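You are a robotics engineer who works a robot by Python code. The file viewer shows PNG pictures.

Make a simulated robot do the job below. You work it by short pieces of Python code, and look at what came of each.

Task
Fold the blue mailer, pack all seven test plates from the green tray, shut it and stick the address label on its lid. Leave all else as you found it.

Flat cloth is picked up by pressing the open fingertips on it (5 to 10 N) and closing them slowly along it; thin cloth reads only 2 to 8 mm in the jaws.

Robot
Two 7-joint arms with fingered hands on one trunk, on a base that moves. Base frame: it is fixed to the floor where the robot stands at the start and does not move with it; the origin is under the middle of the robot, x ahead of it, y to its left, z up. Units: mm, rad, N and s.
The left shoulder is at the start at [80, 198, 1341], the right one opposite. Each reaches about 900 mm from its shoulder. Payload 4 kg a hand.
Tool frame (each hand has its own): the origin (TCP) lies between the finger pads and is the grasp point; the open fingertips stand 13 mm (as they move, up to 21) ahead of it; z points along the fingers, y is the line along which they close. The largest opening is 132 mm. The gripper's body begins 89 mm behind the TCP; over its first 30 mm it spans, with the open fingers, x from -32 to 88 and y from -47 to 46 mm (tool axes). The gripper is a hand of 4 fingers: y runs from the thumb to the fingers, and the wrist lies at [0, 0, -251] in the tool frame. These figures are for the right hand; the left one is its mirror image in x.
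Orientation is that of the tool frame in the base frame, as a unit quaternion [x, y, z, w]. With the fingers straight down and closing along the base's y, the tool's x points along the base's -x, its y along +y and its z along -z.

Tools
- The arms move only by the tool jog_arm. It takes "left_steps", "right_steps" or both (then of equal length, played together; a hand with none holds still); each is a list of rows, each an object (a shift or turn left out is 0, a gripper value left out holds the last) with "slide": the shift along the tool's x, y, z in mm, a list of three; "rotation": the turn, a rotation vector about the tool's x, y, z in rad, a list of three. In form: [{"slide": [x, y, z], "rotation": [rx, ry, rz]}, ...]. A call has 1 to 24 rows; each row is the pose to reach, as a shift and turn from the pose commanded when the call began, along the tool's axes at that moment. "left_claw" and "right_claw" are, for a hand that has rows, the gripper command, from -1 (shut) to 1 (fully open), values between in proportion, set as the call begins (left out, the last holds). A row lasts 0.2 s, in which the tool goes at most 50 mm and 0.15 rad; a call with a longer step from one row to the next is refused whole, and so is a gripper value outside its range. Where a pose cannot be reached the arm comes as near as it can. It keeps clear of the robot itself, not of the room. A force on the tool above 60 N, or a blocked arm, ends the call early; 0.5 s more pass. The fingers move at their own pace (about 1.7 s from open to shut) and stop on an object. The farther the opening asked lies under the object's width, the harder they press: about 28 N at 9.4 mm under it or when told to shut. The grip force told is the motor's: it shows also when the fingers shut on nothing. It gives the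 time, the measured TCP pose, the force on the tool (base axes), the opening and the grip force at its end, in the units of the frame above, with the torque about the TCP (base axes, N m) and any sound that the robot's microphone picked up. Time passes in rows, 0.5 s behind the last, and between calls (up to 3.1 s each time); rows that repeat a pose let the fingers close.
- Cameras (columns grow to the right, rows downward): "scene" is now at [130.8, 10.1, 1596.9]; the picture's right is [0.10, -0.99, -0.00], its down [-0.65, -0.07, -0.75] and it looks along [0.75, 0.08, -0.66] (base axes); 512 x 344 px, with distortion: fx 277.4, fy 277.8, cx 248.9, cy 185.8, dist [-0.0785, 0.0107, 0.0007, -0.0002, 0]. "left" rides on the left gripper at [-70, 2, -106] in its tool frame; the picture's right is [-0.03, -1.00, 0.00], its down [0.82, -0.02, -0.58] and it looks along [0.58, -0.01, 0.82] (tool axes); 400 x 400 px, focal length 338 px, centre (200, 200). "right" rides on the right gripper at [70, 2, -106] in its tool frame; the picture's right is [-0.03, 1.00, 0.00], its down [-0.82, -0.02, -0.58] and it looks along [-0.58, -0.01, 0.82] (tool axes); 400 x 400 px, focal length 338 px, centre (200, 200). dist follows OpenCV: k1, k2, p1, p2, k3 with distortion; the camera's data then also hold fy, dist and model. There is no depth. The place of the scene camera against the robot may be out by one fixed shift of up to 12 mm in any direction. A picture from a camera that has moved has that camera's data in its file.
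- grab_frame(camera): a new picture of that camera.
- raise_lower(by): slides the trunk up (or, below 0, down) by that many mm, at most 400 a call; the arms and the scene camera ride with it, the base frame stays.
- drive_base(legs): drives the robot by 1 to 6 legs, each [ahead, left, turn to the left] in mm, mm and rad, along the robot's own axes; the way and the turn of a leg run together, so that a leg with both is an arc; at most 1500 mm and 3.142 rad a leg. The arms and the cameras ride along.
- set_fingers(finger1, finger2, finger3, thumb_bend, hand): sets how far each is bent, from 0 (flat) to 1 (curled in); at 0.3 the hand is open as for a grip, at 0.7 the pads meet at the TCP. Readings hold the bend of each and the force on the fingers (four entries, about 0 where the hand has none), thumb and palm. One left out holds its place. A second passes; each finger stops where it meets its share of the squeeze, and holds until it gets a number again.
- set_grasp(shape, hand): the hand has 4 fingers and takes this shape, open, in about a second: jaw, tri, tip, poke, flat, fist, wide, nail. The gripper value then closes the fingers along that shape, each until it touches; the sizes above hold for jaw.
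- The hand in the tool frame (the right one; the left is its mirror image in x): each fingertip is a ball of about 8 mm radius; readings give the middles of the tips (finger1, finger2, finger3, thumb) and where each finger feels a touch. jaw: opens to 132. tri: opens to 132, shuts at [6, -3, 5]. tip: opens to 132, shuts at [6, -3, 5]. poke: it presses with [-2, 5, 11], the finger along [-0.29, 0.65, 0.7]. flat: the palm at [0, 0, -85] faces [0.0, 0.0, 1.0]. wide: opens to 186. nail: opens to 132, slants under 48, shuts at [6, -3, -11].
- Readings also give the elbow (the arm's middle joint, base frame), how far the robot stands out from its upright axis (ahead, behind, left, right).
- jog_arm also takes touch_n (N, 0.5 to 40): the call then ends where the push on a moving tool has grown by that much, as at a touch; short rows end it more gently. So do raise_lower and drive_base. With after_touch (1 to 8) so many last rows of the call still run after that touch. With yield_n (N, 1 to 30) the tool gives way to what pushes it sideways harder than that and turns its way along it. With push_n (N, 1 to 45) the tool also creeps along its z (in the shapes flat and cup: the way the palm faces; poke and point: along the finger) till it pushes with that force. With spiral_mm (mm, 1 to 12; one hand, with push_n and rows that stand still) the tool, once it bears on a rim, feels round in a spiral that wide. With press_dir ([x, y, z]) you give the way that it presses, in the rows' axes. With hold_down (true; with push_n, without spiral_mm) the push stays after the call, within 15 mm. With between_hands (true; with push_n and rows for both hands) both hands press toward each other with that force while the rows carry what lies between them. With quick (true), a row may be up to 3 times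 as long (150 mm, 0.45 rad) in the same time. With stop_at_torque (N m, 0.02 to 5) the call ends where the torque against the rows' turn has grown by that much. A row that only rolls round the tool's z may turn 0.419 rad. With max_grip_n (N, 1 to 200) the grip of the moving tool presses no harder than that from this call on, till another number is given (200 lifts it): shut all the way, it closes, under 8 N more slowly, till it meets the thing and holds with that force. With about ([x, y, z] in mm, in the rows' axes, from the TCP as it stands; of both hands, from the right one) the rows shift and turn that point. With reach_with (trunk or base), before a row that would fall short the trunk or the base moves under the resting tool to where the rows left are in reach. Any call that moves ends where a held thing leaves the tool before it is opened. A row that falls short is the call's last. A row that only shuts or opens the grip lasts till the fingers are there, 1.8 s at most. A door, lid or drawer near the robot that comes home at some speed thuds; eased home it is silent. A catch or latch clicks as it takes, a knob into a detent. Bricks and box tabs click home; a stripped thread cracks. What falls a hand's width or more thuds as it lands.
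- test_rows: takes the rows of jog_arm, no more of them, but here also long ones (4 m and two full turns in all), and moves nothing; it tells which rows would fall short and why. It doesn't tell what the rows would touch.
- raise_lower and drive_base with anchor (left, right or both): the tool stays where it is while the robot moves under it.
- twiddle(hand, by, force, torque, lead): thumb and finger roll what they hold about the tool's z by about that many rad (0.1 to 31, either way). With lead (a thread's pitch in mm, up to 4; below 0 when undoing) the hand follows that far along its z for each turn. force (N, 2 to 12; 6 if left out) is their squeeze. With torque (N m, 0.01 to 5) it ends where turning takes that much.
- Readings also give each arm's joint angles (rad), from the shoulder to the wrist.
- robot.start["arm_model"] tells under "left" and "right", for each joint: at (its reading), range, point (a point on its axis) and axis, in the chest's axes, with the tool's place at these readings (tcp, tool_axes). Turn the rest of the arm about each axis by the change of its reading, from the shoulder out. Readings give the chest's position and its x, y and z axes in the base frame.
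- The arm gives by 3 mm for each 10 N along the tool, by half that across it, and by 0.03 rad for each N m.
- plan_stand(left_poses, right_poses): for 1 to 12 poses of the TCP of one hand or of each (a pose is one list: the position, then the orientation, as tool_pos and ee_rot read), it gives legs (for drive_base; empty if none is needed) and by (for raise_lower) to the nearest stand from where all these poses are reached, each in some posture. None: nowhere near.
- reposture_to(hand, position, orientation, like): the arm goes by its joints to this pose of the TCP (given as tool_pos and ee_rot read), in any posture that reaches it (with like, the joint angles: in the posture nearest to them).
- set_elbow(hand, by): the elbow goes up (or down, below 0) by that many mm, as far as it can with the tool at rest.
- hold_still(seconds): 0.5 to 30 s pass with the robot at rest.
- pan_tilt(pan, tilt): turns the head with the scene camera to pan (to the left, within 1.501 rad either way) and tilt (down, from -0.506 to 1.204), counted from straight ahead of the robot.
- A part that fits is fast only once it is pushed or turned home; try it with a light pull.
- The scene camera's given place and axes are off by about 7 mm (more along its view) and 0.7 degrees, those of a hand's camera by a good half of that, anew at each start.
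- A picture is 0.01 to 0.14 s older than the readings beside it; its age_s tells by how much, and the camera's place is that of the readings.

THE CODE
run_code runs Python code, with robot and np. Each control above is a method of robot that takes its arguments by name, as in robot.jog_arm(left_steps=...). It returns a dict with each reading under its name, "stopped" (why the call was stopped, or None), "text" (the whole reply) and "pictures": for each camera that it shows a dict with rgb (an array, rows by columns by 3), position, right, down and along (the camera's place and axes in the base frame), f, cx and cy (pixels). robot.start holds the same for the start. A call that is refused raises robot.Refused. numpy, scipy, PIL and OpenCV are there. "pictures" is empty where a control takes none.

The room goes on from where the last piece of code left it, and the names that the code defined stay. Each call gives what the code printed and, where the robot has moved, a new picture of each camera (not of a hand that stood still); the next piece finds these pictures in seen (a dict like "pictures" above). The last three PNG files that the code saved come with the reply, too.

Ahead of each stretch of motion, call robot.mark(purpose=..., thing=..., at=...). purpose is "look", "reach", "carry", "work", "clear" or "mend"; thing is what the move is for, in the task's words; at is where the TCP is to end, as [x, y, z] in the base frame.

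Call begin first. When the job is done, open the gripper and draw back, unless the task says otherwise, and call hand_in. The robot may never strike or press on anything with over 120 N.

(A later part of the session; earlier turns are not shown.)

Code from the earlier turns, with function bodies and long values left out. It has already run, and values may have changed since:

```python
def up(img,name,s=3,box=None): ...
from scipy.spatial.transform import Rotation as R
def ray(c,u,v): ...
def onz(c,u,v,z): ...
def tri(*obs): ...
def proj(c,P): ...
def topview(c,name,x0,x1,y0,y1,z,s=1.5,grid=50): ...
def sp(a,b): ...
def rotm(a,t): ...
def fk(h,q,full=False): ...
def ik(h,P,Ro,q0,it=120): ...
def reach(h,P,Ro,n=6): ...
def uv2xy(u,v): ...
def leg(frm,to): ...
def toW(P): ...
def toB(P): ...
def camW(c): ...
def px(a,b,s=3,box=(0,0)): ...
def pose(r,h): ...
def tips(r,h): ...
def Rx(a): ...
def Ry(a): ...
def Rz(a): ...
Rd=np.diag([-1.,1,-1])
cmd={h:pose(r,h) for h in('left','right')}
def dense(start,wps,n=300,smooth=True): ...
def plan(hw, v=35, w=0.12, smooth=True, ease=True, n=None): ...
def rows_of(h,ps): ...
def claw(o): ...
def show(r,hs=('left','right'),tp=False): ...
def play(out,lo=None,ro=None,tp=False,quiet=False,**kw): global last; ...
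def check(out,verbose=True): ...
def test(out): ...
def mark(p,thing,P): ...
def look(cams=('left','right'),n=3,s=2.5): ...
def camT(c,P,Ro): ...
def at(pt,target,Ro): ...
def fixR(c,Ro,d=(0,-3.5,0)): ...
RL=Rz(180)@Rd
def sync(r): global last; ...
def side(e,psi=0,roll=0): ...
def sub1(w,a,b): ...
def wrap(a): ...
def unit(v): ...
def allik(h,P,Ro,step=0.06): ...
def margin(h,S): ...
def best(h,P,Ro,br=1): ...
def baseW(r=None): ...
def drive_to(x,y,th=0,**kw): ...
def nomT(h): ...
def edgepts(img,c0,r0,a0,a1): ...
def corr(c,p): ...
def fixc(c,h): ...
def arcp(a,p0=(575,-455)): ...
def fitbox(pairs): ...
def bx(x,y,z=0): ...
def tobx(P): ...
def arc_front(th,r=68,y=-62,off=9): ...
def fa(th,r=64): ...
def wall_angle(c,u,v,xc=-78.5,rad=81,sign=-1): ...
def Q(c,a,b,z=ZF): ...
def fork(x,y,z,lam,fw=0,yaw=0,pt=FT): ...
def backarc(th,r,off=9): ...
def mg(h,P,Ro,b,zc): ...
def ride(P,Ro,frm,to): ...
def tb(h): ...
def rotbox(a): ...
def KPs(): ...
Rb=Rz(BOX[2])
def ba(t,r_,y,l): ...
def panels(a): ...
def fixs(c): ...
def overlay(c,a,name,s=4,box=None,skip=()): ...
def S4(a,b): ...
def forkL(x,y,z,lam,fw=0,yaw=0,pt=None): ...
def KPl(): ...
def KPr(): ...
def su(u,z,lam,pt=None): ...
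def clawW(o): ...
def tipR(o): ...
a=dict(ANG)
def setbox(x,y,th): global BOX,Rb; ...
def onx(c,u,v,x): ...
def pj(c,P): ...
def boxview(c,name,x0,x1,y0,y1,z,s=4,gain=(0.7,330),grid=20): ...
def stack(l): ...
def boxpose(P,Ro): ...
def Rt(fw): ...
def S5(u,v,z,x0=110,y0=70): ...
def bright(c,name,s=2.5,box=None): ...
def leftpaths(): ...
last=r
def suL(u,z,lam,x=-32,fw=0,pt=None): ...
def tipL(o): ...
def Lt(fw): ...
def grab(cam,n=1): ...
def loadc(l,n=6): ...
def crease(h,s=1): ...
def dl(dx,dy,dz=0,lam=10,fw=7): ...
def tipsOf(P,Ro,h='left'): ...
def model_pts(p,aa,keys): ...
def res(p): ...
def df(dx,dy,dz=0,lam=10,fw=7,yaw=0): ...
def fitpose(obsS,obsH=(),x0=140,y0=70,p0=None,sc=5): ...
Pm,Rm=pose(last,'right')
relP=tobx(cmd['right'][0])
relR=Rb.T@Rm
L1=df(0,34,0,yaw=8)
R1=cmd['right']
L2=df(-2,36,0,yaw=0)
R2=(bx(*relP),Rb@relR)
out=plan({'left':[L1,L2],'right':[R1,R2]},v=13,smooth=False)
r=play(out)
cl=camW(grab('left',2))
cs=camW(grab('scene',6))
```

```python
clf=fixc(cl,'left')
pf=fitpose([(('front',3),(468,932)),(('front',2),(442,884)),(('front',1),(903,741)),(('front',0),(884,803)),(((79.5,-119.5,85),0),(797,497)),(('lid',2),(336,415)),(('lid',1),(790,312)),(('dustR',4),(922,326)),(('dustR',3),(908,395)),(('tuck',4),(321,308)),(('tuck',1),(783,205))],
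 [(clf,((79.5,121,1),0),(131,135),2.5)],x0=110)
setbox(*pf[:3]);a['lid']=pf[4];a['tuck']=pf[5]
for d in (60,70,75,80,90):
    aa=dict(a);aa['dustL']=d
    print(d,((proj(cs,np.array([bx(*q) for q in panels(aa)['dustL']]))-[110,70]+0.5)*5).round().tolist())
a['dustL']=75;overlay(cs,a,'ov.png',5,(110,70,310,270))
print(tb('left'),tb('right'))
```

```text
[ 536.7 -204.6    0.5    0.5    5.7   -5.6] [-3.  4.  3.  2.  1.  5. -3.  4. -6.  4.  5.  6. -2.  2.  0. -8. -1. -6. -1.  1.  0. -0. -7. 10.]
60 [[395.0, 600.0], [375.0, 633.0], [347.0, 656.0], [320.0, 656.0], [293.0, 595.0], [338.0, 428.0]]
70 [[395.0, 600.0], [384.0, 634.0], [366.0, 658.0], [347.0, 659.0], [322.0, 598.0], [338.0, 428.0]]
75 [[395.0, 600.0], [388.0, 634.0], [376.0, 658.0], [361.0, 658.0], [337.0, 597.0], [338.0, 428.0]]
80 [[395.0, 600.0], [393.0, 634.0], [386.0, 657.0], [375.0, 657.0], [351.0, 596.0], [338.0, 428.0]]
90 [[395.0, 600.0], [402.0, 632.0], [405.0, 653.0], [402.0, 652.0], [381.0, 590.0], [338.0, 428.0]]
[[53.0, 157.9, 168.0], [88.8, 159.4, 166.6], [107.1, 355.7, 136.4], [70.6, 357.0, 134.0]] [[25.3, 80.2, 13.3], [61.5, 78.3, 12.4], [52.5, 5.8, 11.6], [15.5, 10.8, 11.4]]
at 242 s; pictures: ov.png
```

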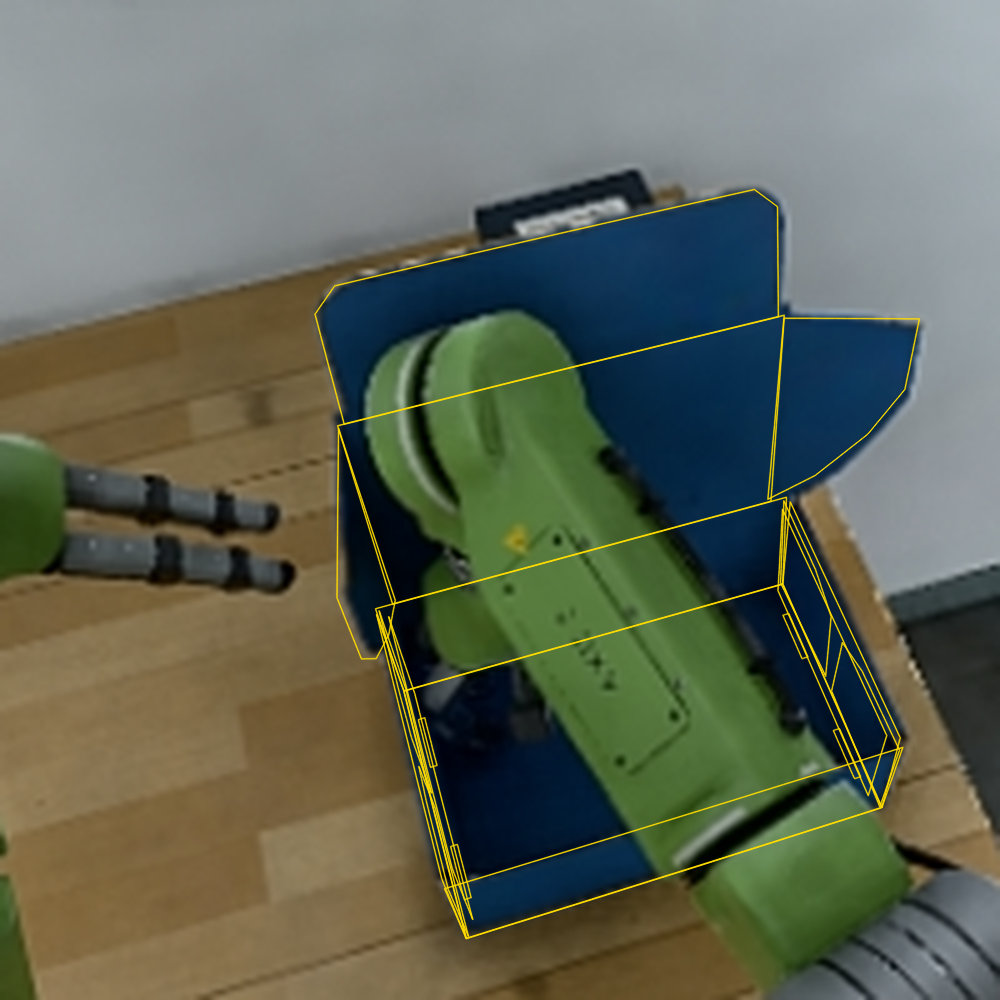

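```python
a['lid']=9;c0=crease(90);print(c0)
Pm,Rm=pose(last,'right');print(tobx(Pm),tobx(cmd['right'][0]))
P0=tobx(cmd['right'][0])
WR=[(bx(P0[0]-2,P0[1],22),Rm),(bx(20,10,27),Rb@Rd),(bx(6,-33,19),Rb@Rd)]
WL=[df(-8,54,0,yaw=2),df(-30,44,0),df(-43,30)]
for w_ in WL: print(tobx(w_[0]).round(0),tipsOf(*w_))
out=plan({'left':WL,'right':WR},v=22);check(out)
mark('reach','blue mailer floor',WR[-1][0])
r=play(out)
mark('work','blue mailer floor',WR[-1][0])
r=play({'right':[cmd['right']]*5},push_n=22,hold_down=True)
print(tb('left'),tb('right'),r['right_force'])
a['dustL']=78
cs=camW(grab('scene',3));overlay(cs,a,'ov.png',5,(110,70,310,270))
```

```text
[ 77.3 107.  172. ]
[39.1 46.7 16.4] [38.2 46.7  3.2]
[ 58. 259. 141.] [[33.0, 162.0, 168.0], [69.0, 161.0, 172.0], [44.0, 360.0, 133.0], [81.0, 359.0, 137.0], [-42.0, 231.0, 226.0], [-37.0, 324.0, 209.0], [30.0, 303.0, 386.0]]
[ 33. 248. 141.] [[11.0, 151.0, 168.0], [47.0, 151.0, 172.0], [15.0, 349.0, 133.0], [52.0, 349.0, 137.0], [-66.0, 217.0, 226.0], [-64.0, 310.0, 209.0], [3.0, 292.0, 386.0]]
[ 20. 234. 141.] [[-2.0, 137.0, 168.0], [34.0, 137.0, 172.0], [2.0, 335.0, 133.0], [39.0, 335.0, 137.0], [-79.0, 203.0, 226.0], [-77.0, 296.0, 209.0], [-10.0, 278.0, 386.0]]
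left 7 rows, worst ik 0.2 q end [0.32, -0.58, 1.3, 1.46, 2.06, 2.84, 0.39]
right 7 rows, worst ik 0.1 q end [-0.46, 0.13, 0.61, 1.13, 2.25, 2.38, 0.81]
left P [ 554.8   27.8 1019.5] dP [ 0.3 -2.  -1.9] dR0.006 F [ 0.7  0.8 -0.3] open 184.1 grip 0.2 ff [0.0, 0.1, 0.1, 0.0, 0.0, 0.0] q [0.32, -0.58, 1.29, 1.49, 2.03, 2.88, 0.36]
right P [ 539.3 -236.8  900.9] dP [-3.7  0.8  1.6] dR0.018 F [-1.1  0.4  0. ] open 60.3 grip 0.0 ff [0.0, 0.0, 0.0, 0.0, 0.1, 0.0] q [-0.45, 0.11, 0.62, 1.15, 2.24, 2.41, 0.78]
  > left joints allow a turn about the tool's z of: [0.349, -2.618]
  > right joints allow a turn about the tool's z of: [2.269, -4.014]
  > stops so far: 3, the hardest at 63 N
right P [ 541.2 -236.3  897.3] dP [0. 0. 0.] dR0.000 F [-7.1 -1.8 25. ] open 59.4 grip 0.1 ff [4.7, 3.2, 12.0, 0.1, 5.1, 0.1] q [-0.46, 0.12, 0.6, 1.15, 2.26, 2.37, 0.82]
  > right_touch: [[19.4, 39.3, 13.8], [-17.5, 38.1, 14.2], [-17.4, -38.9, 13.8], [20.8, -41.8, 13.5]]
  > right joints allow a turn about the tool's z of: [2.269, -4.014]
  > stops so far: 3, the hardest at 63 N
[[-6.9, 136.1, 170.7], [28.8, 140.0, 169.3], [34.2, 337.1, 139.1], [-2.4, 336.0, 136.7]] [[-13.9, 6.5, 11.7], [21.8, 6.8, 12.5], [22.9, -69.3, 12.3], [-13.9, -69.6, 10.2]] [-3.4, 6.5, 25.0]
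at 246 s; pictures: scene, right, left, ov.png
```

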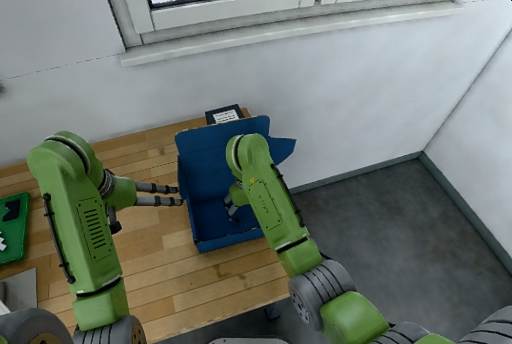

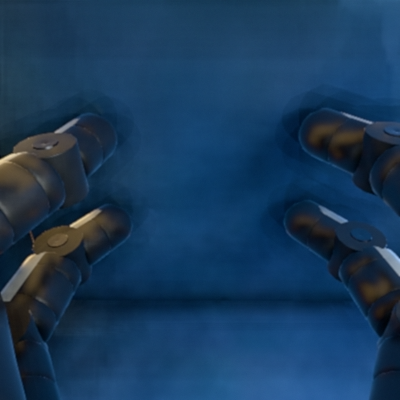

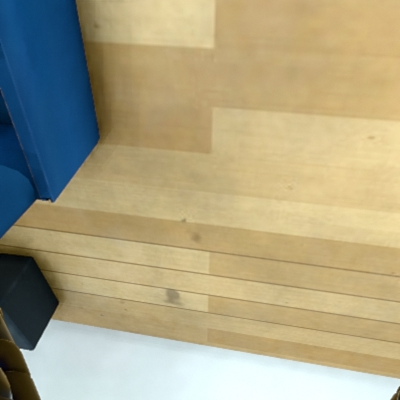

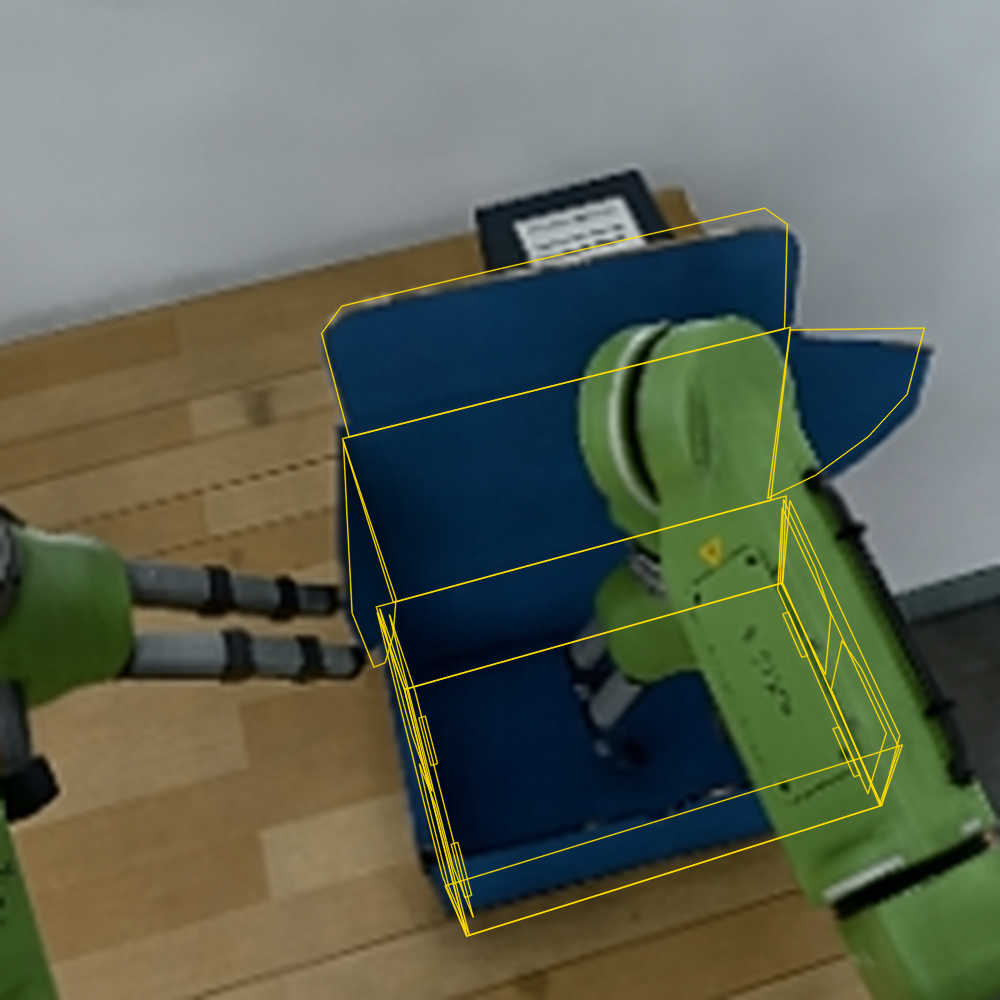

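```python
cl=camW(grab('left',2));clf=fixc(cl,'left')
pf=fitpose([(('front',3),(448,917)),(('front',2),(422,866)),(('lid',2),(337,428)),(('lid',1),(797,333)),(('dustR',4),(933,349)),(('dustR',3),(917,408)),(('tuck',4),(323,333)),(('tuck',1),(800,243))],
 [(clf,((79.5,121,1),0),(100,140),1),(clf,((79.5,121,85),0),(51,200),1)],x0=110)
setbox(*pf[:3]);a['lid']=pf[4];a['tuck']=pf[5]
overlay(cs,a,'ov.png',5,(110,70,310,270));overlay(clf,a,'left_.png',2.5)
c0=crease(90);print(c0,tb('left'),tb('right'))
```

```text
[ 539.7 -201.8   -3.6   -0.5    9.8   -1.1] [-1.  5. -1.  5.  3. -0. -3.  5.  1. -5. -0. -0. -3.  1. -6.  1. -8. -1. -5. 10.]
[ 76.  107.  171.8] [[-19.4, 132.2, 170.7], [15.9, 138.7, 169.3], [7.2, 335.6, 139.1], [-29.2, 331.9, 136.7]] [[-17.1, 2.5, 11.7], [18.5, 5.3, 12.5], [25.1, -70.5, 12.3], [-11.6, -73.5, 10.2]]
at 246 s; pictures: ov.png, left_.png
```

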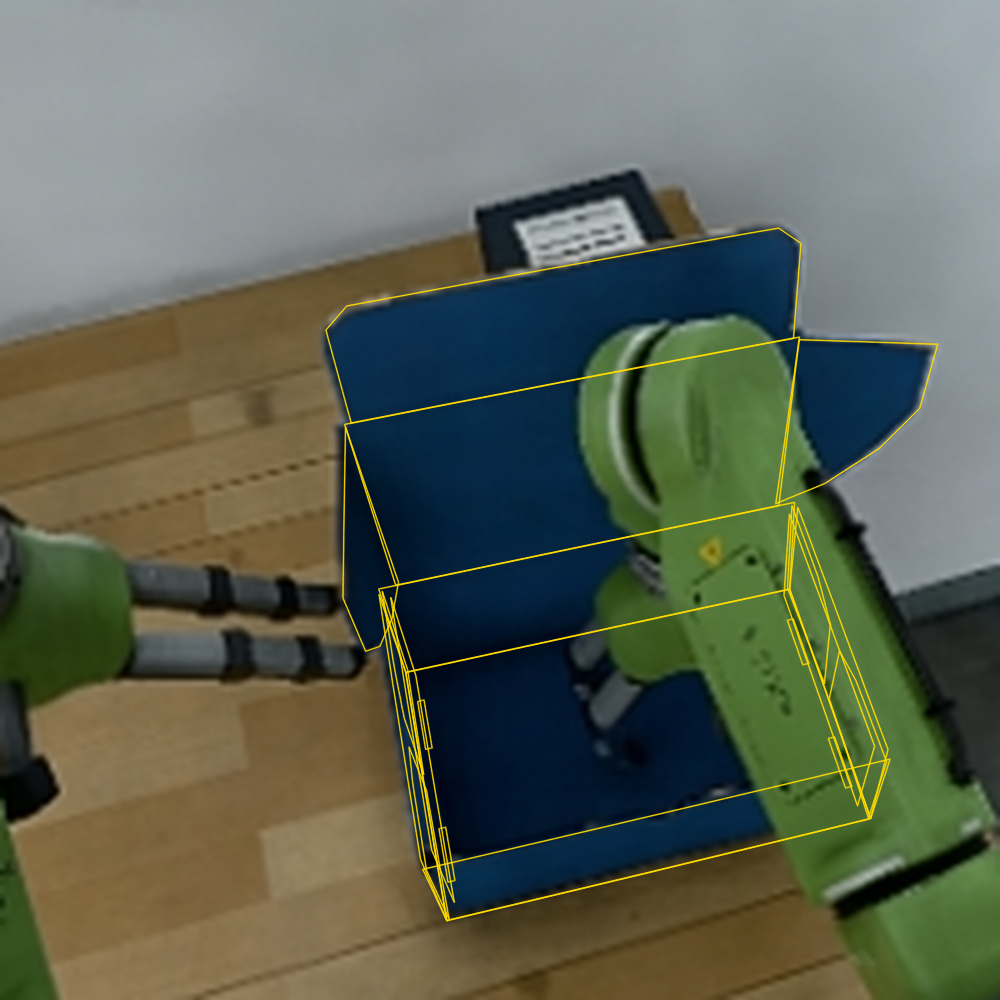

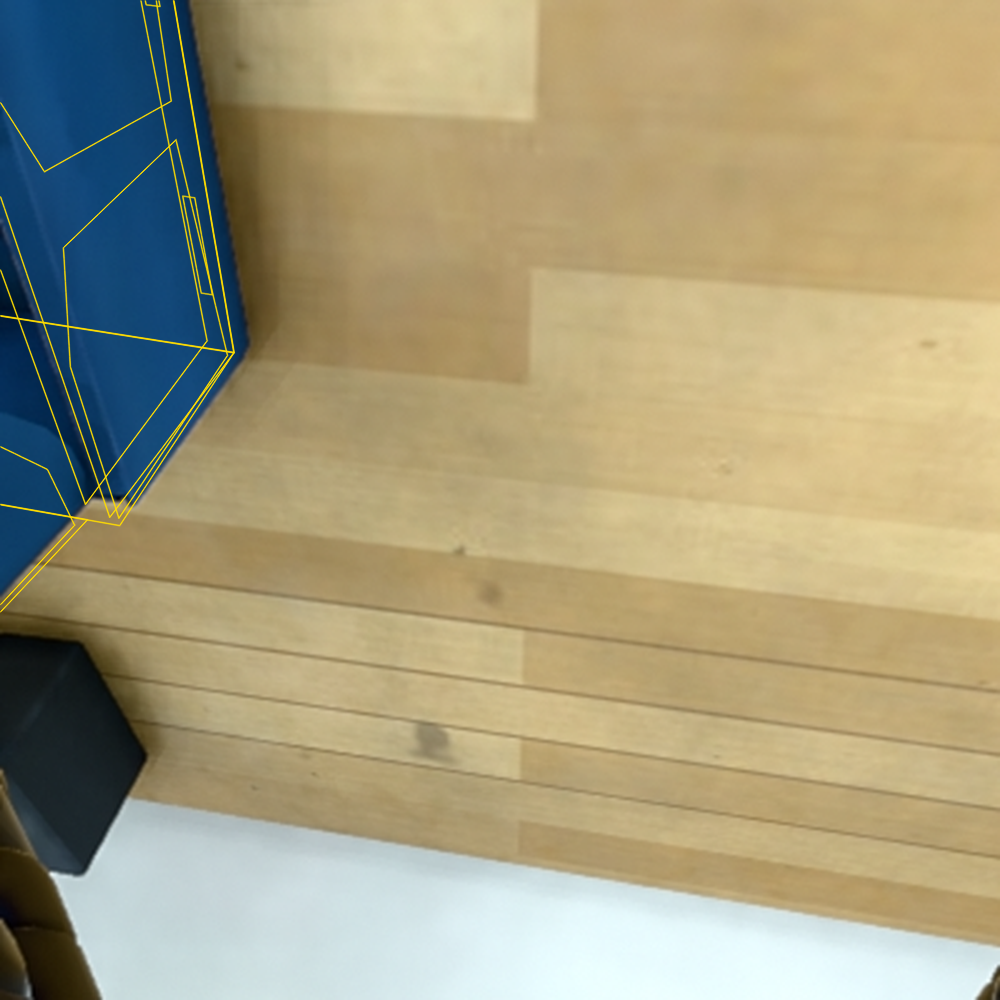

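```python
W=[df(-46,19),df(-43,0),df(-42,-24)]
for w_ in W: print(tobx(w_[0]).round(0),tipsOf(*w_))
out=plan({'left':W},v=8);check(out)
mark('work','left dust flap of the blue mailer',W[-1][0])
r=play(out,touch_n=8)
print(tb('left'),tb('right'),r['right_force'])
a['dustL']=128
cs=camW(grab('scene',3));overlay(cs,a,'ov.png',5,(110,70,310,270))
cl=camW(grab('left',2)); overlay(fixc(cl,'left'),a,'left_.png',2.5)
```

```text
[ 15. 223. 141.] [[-6.0, 126.0, 167.0], [30.0, 126.0, 172.0], [-2.0, 324.0, 133.0], [34.0, 324.0, 137.0], [-84.0, 192.0, 225.0], [-82.0, 285.0, 209.0], [-15.0, 267.0, 386.0]]
[ 18. 204. 141.] [[-3.0, 107.0, 167.0], [33.0, 107.0, 172.0], [1.0, 305.0, 133.0], [37.0, 305.0, 137.0], [-81.0, 173.0, 225.0], [-79.0, 266.0, 209.0], [-12.0, 248.0, 386.0]]
[ 19. 180. 141.] [[-2.0, 83.0, 167.0], [34.0, 83.0, 172.0], [2.0, 281.0, 133.0], [38.0, 281.0, 137.0], [-80.0, 149.0, 225.0], [-78.0, 242.0, 209.0], [-11.0, 224.0, 386.0]]
left 9 rows, worst ik 0.2 q end [0.16, -0.43, 1.21, 1.41, 2.06, 2.83, 0.48]
left P [ 568.   -22.3 1022.3] dP [-2.5  0.9  1. ] dR0.008 F [-1.2  2.2  0.4] open 184.1 grip 0.1 ff [0.1, 2.1, 0.1, 0.0, 0.0, 0.0] q [0.17, -0.45, 1.2, 1.45, 2.02, 2.88, 0.44]
  > left_touch: [-, [22.9, 119.6, -21.0], -, -]
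  > right_touch: [[19.6, 39.2, 13.7], [-16.2, 38.6, 14.3], [-17.5, -38.5, 14.3], -]
  > left joints allow a turn about the tool's z of: [1.047, -2.443]
  > stops so far: 3, the hardest at 63 N
[[-4.7, 81.9, 170.7], [29.3, 76.7, 182.8], [35.2, 283.0, 138.1], [-1.3, 281.7, 135.6]] [[-16.7, 2.9, 11.7], [18.9, 5.7, 12.6], [25.3, -70.2, 12.5], [-11.5, -73.0, 11.7]] [-3.0, 4.9, 21.2]
at 249 s; pictures: scene, left, ov.png, left_.png
```

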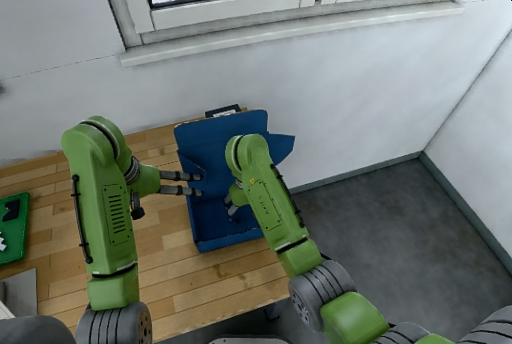

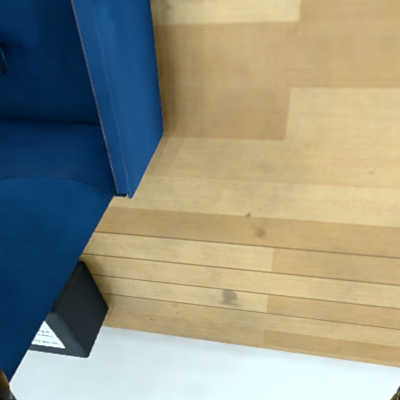

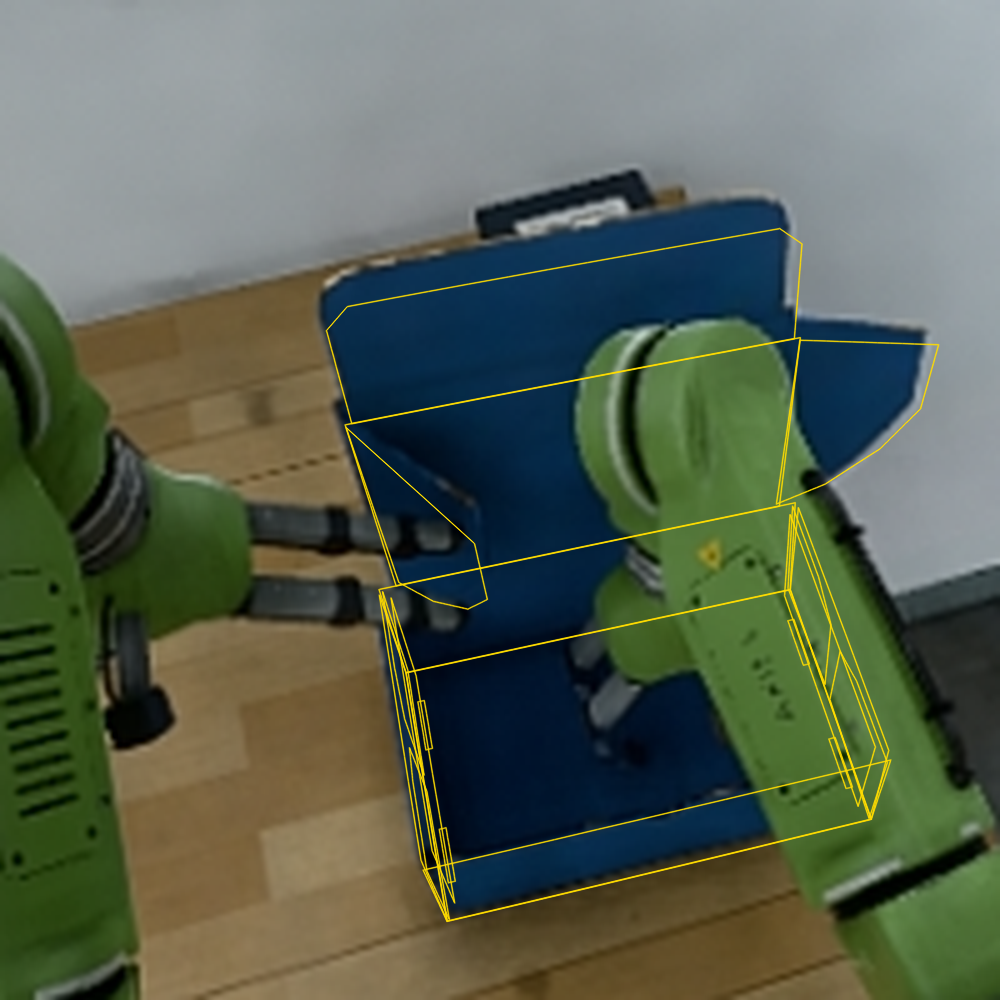

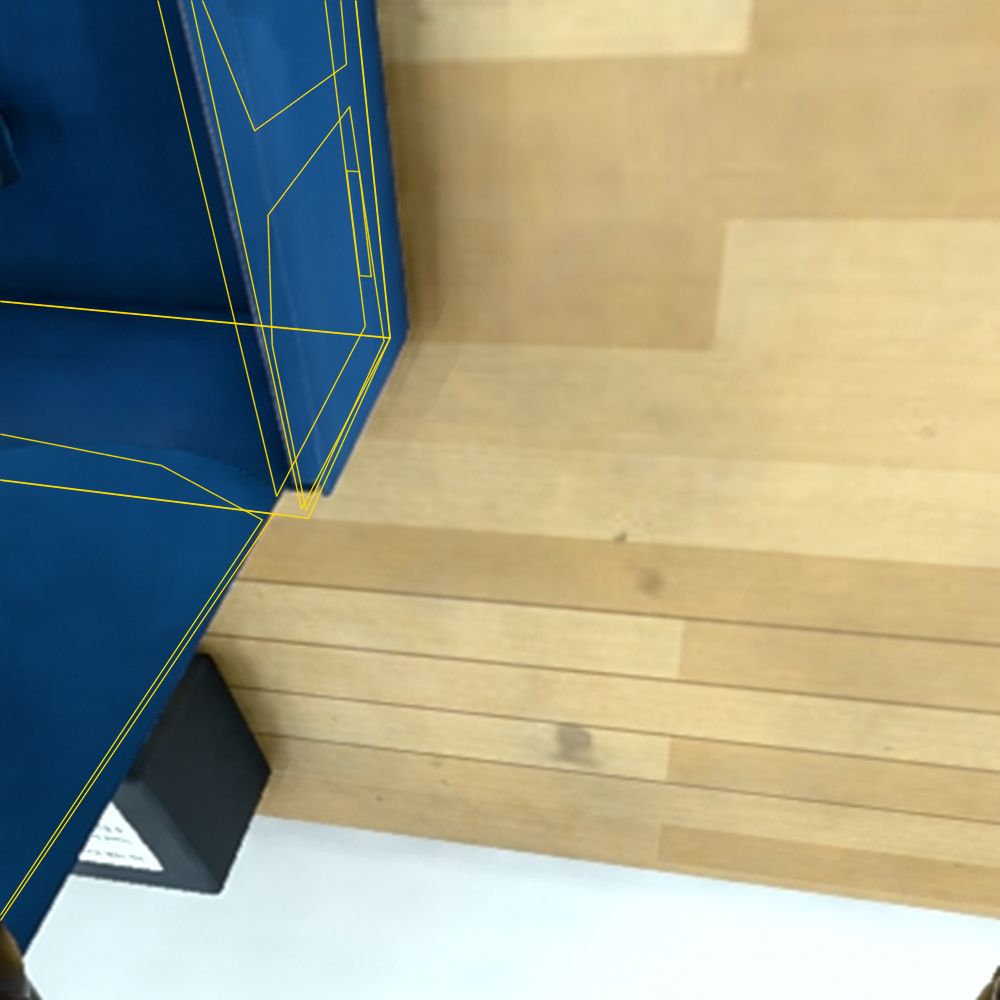

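```python
WL=[(bx(0,200,140),Rb@Ry(-9)@Rx(-7)@RL),(bx(-46,195,128),Rb@Ry(-12)@Rx(-2)@RL)]
out=plan({'left':WL},v=13);check(out)
mark('clear','left dust flap of the blue mailer',WL[-1][0])
r=play(out,lo=clawW(60))
print(tb('left'),tb('right'),r['right_force'])
a['dustL']=95
cs=camW(grab('scene',3));overlay(cs,a,'ov.png',5,(110,70,310,270))
cl=camW(grab('left',2)); overlay(fixc(cl,'left'),a,'left_.png',2.5)
```

```text
left 7 rows, worst ik 0.0 q end [0.06, -0.69, 1.1, 1.82, 1.96, 2.73, 0.58]
left P [ 501.7   -4.4 1009.4] dP [-4.3 -0.1  1.1] dR0.006 F [ 0.7  1.  -0.7] open 84.9 grip 0.1 ff [0.0, 0.1, 0.0, 0.1, 0.0, 0.1] q [0.05, -0.69, 1.08, 1.86, 1.94, 2.75, 0.56]
  > right_touch: [[20.1, 38.4, 14.1], -, [-17.5, -37.8, 14.2], -]
  > left joints allow a turn about the tool's z of: [3.84, -2.443]
  > stops so far: 3, the hardest at 63 N
[[-67.6, 148.6, 121.7], [-31.9, 150.9, 129.7], [-32.0, 237.7, 126.7], [-66.9, 248.6, 117.7]] [[-16.7, 2.5, 11.7], [18.9, 5.3, 12.7], [25.3, -70.6, 12.5], [-11.5, -73.4, 11.6]] [-1.6, 5.9, 22.0]
at 251 s; pictures: scene, left, ov.png, left_.png
```

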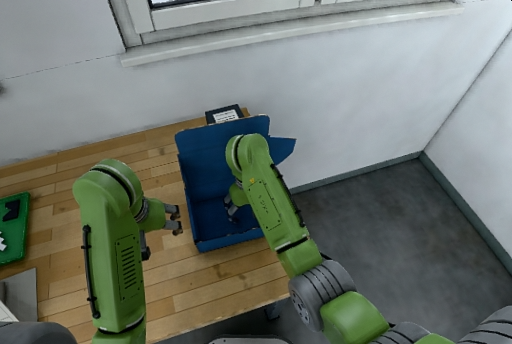

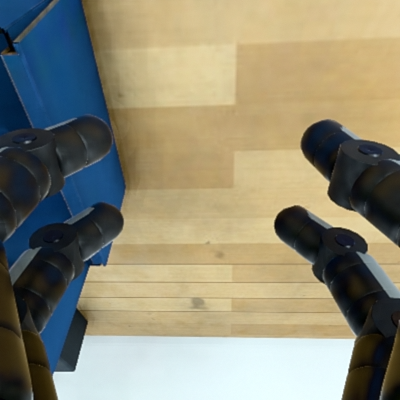

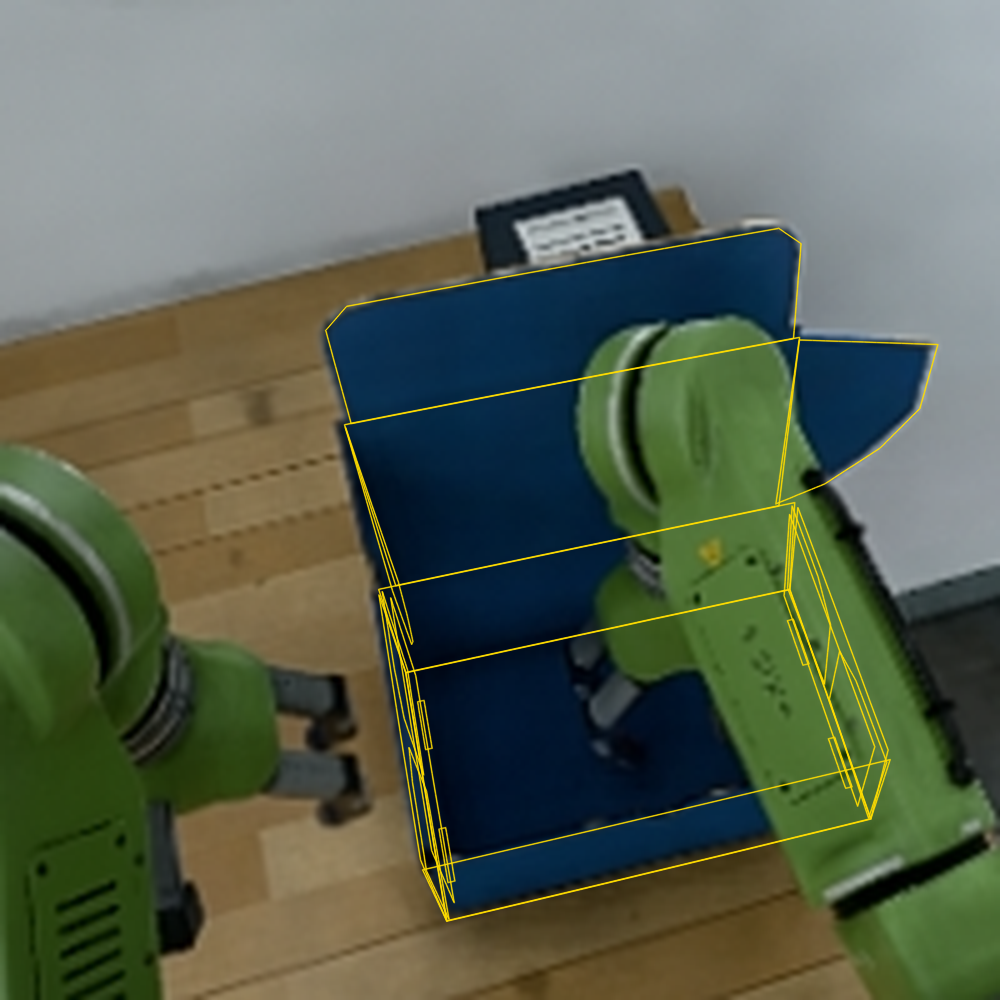

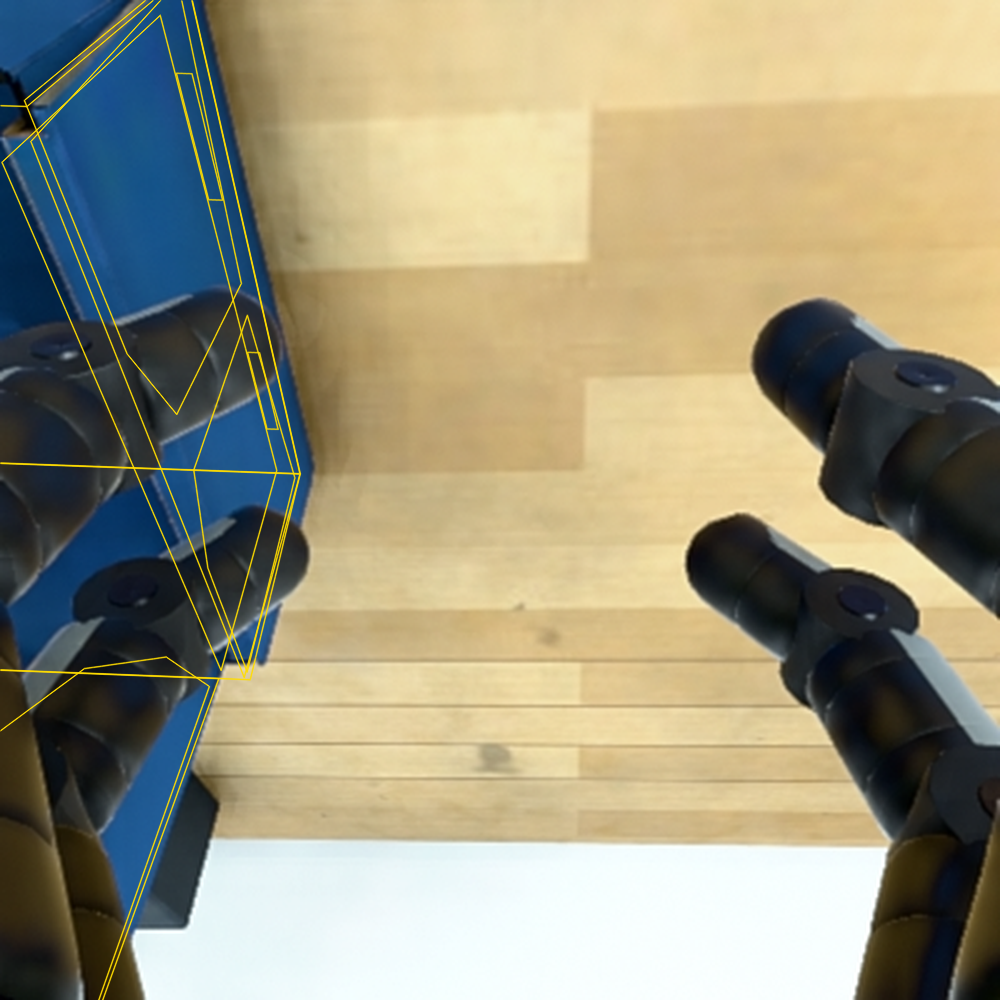

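```python
cs=camW(grab('scene',8))
im=np.asarray(cs['rgb']).astype(float)
up(np.clip((im[:,:,2]-20)*4.5,0,255),'z.png',12,(165,145,215,225))
for d in (80,85,90,95,100,105):
    aa=dict(a);aa['dustL']=d
    print(d,((proj(cs,np.array([bx(*q) for q in panels(aa)['dustL']]))-[165,145]+0.5)*12).round().tolist())
up(np.clip((im/255.)**0.6*380,0,255),'z2.png',12,(165,145,215,225))
```

```text
80 [[295.0, 496.0], [284.0, 583.0], [260.0, 650.0], [229.0, 662.0], [176.0, 534.0], [168.0, 124.0]]
85 [[295.0, 496.0], [295.0, 582.0], [283.0, 648.0], [262.0, 659.0], [211.0, 531.0], [168.0, 124.0]]
90 [[295.0, 496.0], [306.0, 581.0], [307.0, 644.0], [295.0, 653.0], [246.0, 525.0], [168.0, 124.0]]
95 [[295.0, 496.0], [317.0, 578.0], [330.0, 638.0], [327.0, 645.0], [281.0, 516.0], [168.0, 124.0]]
100 [[295.0, 496.0], [327.0, 574.0], [352.0, 630.0], [358.0, 634.0], [315.0, 505.0], [168.0, 124.0]]
105 [[295.0, 496.0], [337.0, 570.0], [374.0, 621.0], [388.0, 621.0], [347.0, 491.0], [168.0, 124.0]]
at 251 s; pictures: z.png, z2.png
```

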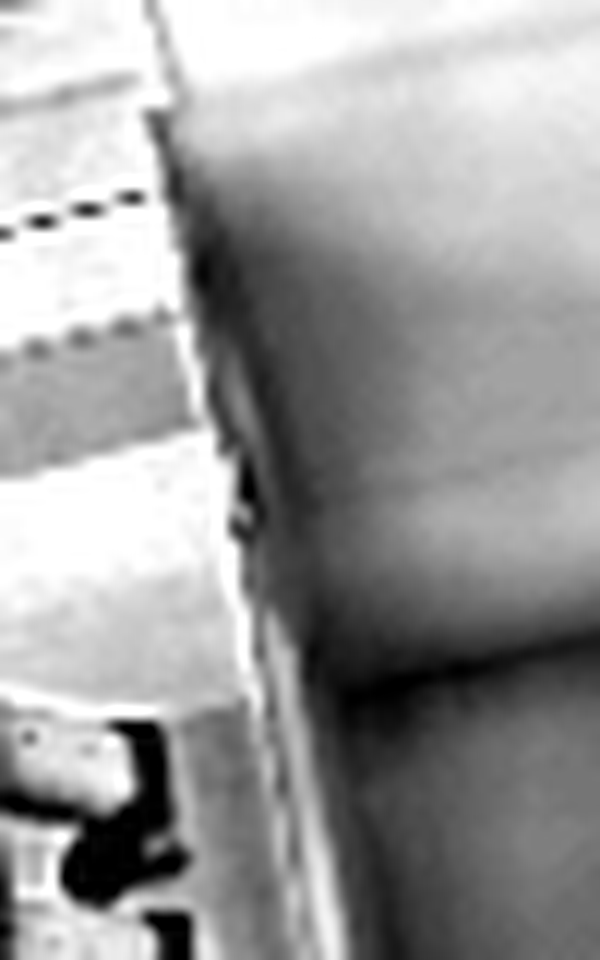

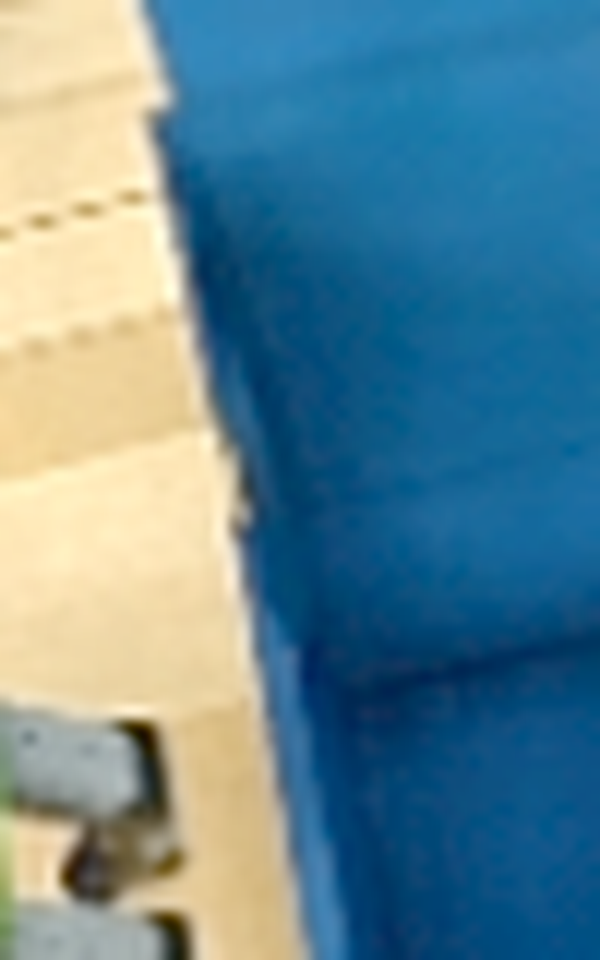

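```python
a['dustL']=91
setbox(538.5,-200,-3.6)
c1=crease(90,-1);print(c1)
FFR=[-18.2,100.7,-11.5]
def dr(dx,dy,dz=0,lam=10,fw=7,yaw=0): return fork(c1[0]+dx,c1[1]-dy,c1[2]+dz,lam,fw,yaw=yaw,pt=FFR)
def tipsOfR(P,Ro): return [tobx(P+Ro@np.array(t)).round(0).tolist() for t in([18.2,100.7,-11.5],[-18.2,100.7,-11.5],[18.2,-100.7,-11.5],[88,47,-89],[0,0,-251])]
Pm,Rm=pose(last,'right');cmd['right']=(Pm-[0,0,13],Rm)
WR=[(bx(0,-24,62),Rt(2)),(bx(-12,-45,132),Rt(7)),(bx(-12,-185,146),Rb@Ry(-9)@Rx(6)@Rd),dr(-35,100),dr(12,94)]
WL=[(bx(-47,192,128),Rb@Ry(-12)@Rx(-2)@RL),(bx(-48,178,128),Rb@Ry(-12)@Rx(-1)@RL),(bx(-48,75,126),Lt(11)),(bx(-24,14,102),Lt(7)),(bx(3,8,20),Lt(0))]
for w_ in WR: print(tobx(w_[0]).round(0),tipsOfR(*w_))
out=plan({'left':WL,'right':WR},v=32);check(out);t=test(out)
for (P,_),(P2,_) in zip(out['left'],out['right']): print(tobx(P).round(0),tobx(P2).round(0))
```

```text
[  76.  -107.   171.8]
[ -0. -24.  62.] [[-19.0, 77.0, 73.0], [18.0, 77.0, 74.0], [-19.0, -125.0, 73.0], [-91.0, 23.0, 148.0], [-9.0, -24.0, 313.0]]
[-12. -45. 132.] [[-31.0, 56.0, 141.0], [5.0, 56.0, 146.0], [-31.0, -146.0, 141.0], [-110.0, 2.0, 210.0], [-43.0, -45.0, 381.0]]
[ -12. -185.  146.] [[-33.0, -86.0, 165.0], [3.0, -86.0, 171.0], [-30.0, -286.0, 144.0], [-114.0, -148.0, 225.0], [-51.0, -211.0, 393.0]]
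[  26. -304.  141.] [[5.0, -207.0, 167.0], [41.0, -207.0, 172.0], [9.0, -405.0, 133.0], [-73.0, -273.0, 225.0], [-4.0, -348.0, 386.0]]
[  73. -298.  141.] [[52.0, -201.0, 167.0], [88.0, -201.0, 172.0], [56.0, -399.0, 133.0], [-26.0, -267.0, 225.0], [43.0, -342.0, 386.0]]
left 17 rows, worst ik 0.2 q end [-0.35, 0.07, 0.49, 1.39, 2.13, 2.54, 1.16]
right 17 rows, worst ik 0.1 q end [0.15, 0.45, 0.7, 0.83, 2.37, 2.51, 0.25]
every row is in reach
left fingertips at the last pose, as now bent (base frame): [[590.0, 118.0, 895.0], [596.0, 83.0, 895.0], [673.0, 96.0, 895.0], [670.0, 133.0, 894.0]]
right fingertips at the last pose, as now bent (base frame): [[376.0, 7.0, 1020.0], [382.0, -28.0, 1024.0], [309.0, -42.0, 1011.0], [303.0, -7.0, 1007.0]]
[-45. 193. 128.] [  4. -31.  19.]
[-47. 192. 128.] [  1. -25.  49.]
[-47. 191. 128.] [ -2. -26.  80.]
[-48. 185. 128.] [ -8. -34. 115.]
[-48. 177. 128.] [-12. -46. 133.]
[-48. 161. 128.] [-14. -67. 138.]
[-49. 137. 128.] [-14. -98. 142.]
[-49. 111. 127.] [ -14. -133.  144.]
[-48.  86. 126.] [ -13. -168.  146.]
[-47.  66. 125.] [ -10. -200.  146.]
[-43.  48. 122.] [  -3. -238.  145.]
[-36.  31. 116.] [   7. -274.  143.]
[-29.  18. 108.] [  19. -299.  141.]
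[-21.  13.  97.] [  30. -304.  141.]
[-13.  10.  73.] [  45. -303.  141.]
[-2.  8. 39.] [  64. -300.  141.]
[ 3.  8. 20.] [  73. -298.  141.]
at 251 s; pictures: scene
```

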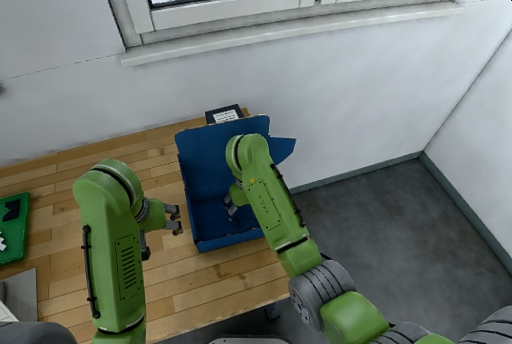

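```python
mark('reach','right dust flap of the blue mailer',WR[-1][0])
r=play(out,ro=clawW(186))
mark('work','blue mailer floor',WL[-1][0])
r=play({'left':[cmd['left']]*4},push_n=22,hold_down=True)
print(tb('left'),tb('right'),r['left_force'])
cs=camW(grab('scene',3));overlay(cs,a,'ov.png',5,(130,70,330,270))
cr=camW(grab('right',2)); overlay(fixc(cr,'right'),a,'right_.png',2.5)
```

```text
left P [ 542.6 -192.8  899.1] dP [ 0.6 -0.6 -1.2] dR0.003 F [0.2 0.5 0.4] open 59.8 grip 0.1 ff [0.1, 0.0, 0.0, 0.1, 0.0, 0.1] q [-0.36, 0.08, 0.45, 1.44, 2.1, 2.57, 1.14]
right P [ 596.6 -505.  1019.5] dP [ 3.5 -2.8 -1.8] dR0.015 F [0.4 0.3 0.2] open 185.4 grip 0.1 ff [0.0, 0.0, 0.0, 0.0, 0.0, 0.1] q [0.16, 0.45, 0.7, 0.83, 2.35, 2.54, 0.22]
  > left joints allow a turn about the tool's z of: [4.538, -1.92]
  > right joints allow a turn about the tool's z of: [2.967, -3.491]
  > stops so far: 3, the hardest at 63 N
left P [ 541.6 -194.8  897.4] dP [0. 0. 0.] dR0.000 F [-3.7  2.7 24.1] open 60.2 grip 0.1 ff [6.3, 5.1, 9.1, 0.0, 3.0, 0.0] q [-0.36, 0.09, 0.42, 1.44, 2.13, 2.54, 1.17]
  > left_touch: [[-19.7, 37.3, 14.2], [16.2, 37.2, 13.8], [16.0, -40.4, 14.2], [-19.8, -41.0, 12.5]]
  > left joints allow a turn about the tool's z of: [4.363, -1.745]
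  > stops so far: 3, the hardest at 63 N
[[-14.3, -30.8, 12.2], [21.3, -32.0, 12.7], [20.0, 44.3, 11.8], [-15.7, 43.3, 11.4]] [[53.7, -202.8, 166.7], [89.5, -200.5, 172.9], [93.5, -404.0, 137.3], [57.5, -401.9, 134.3]] [1.8, 4.2, 24.1]
at 257 s; pictures: scene, right, left, ov.png, right_.png
```

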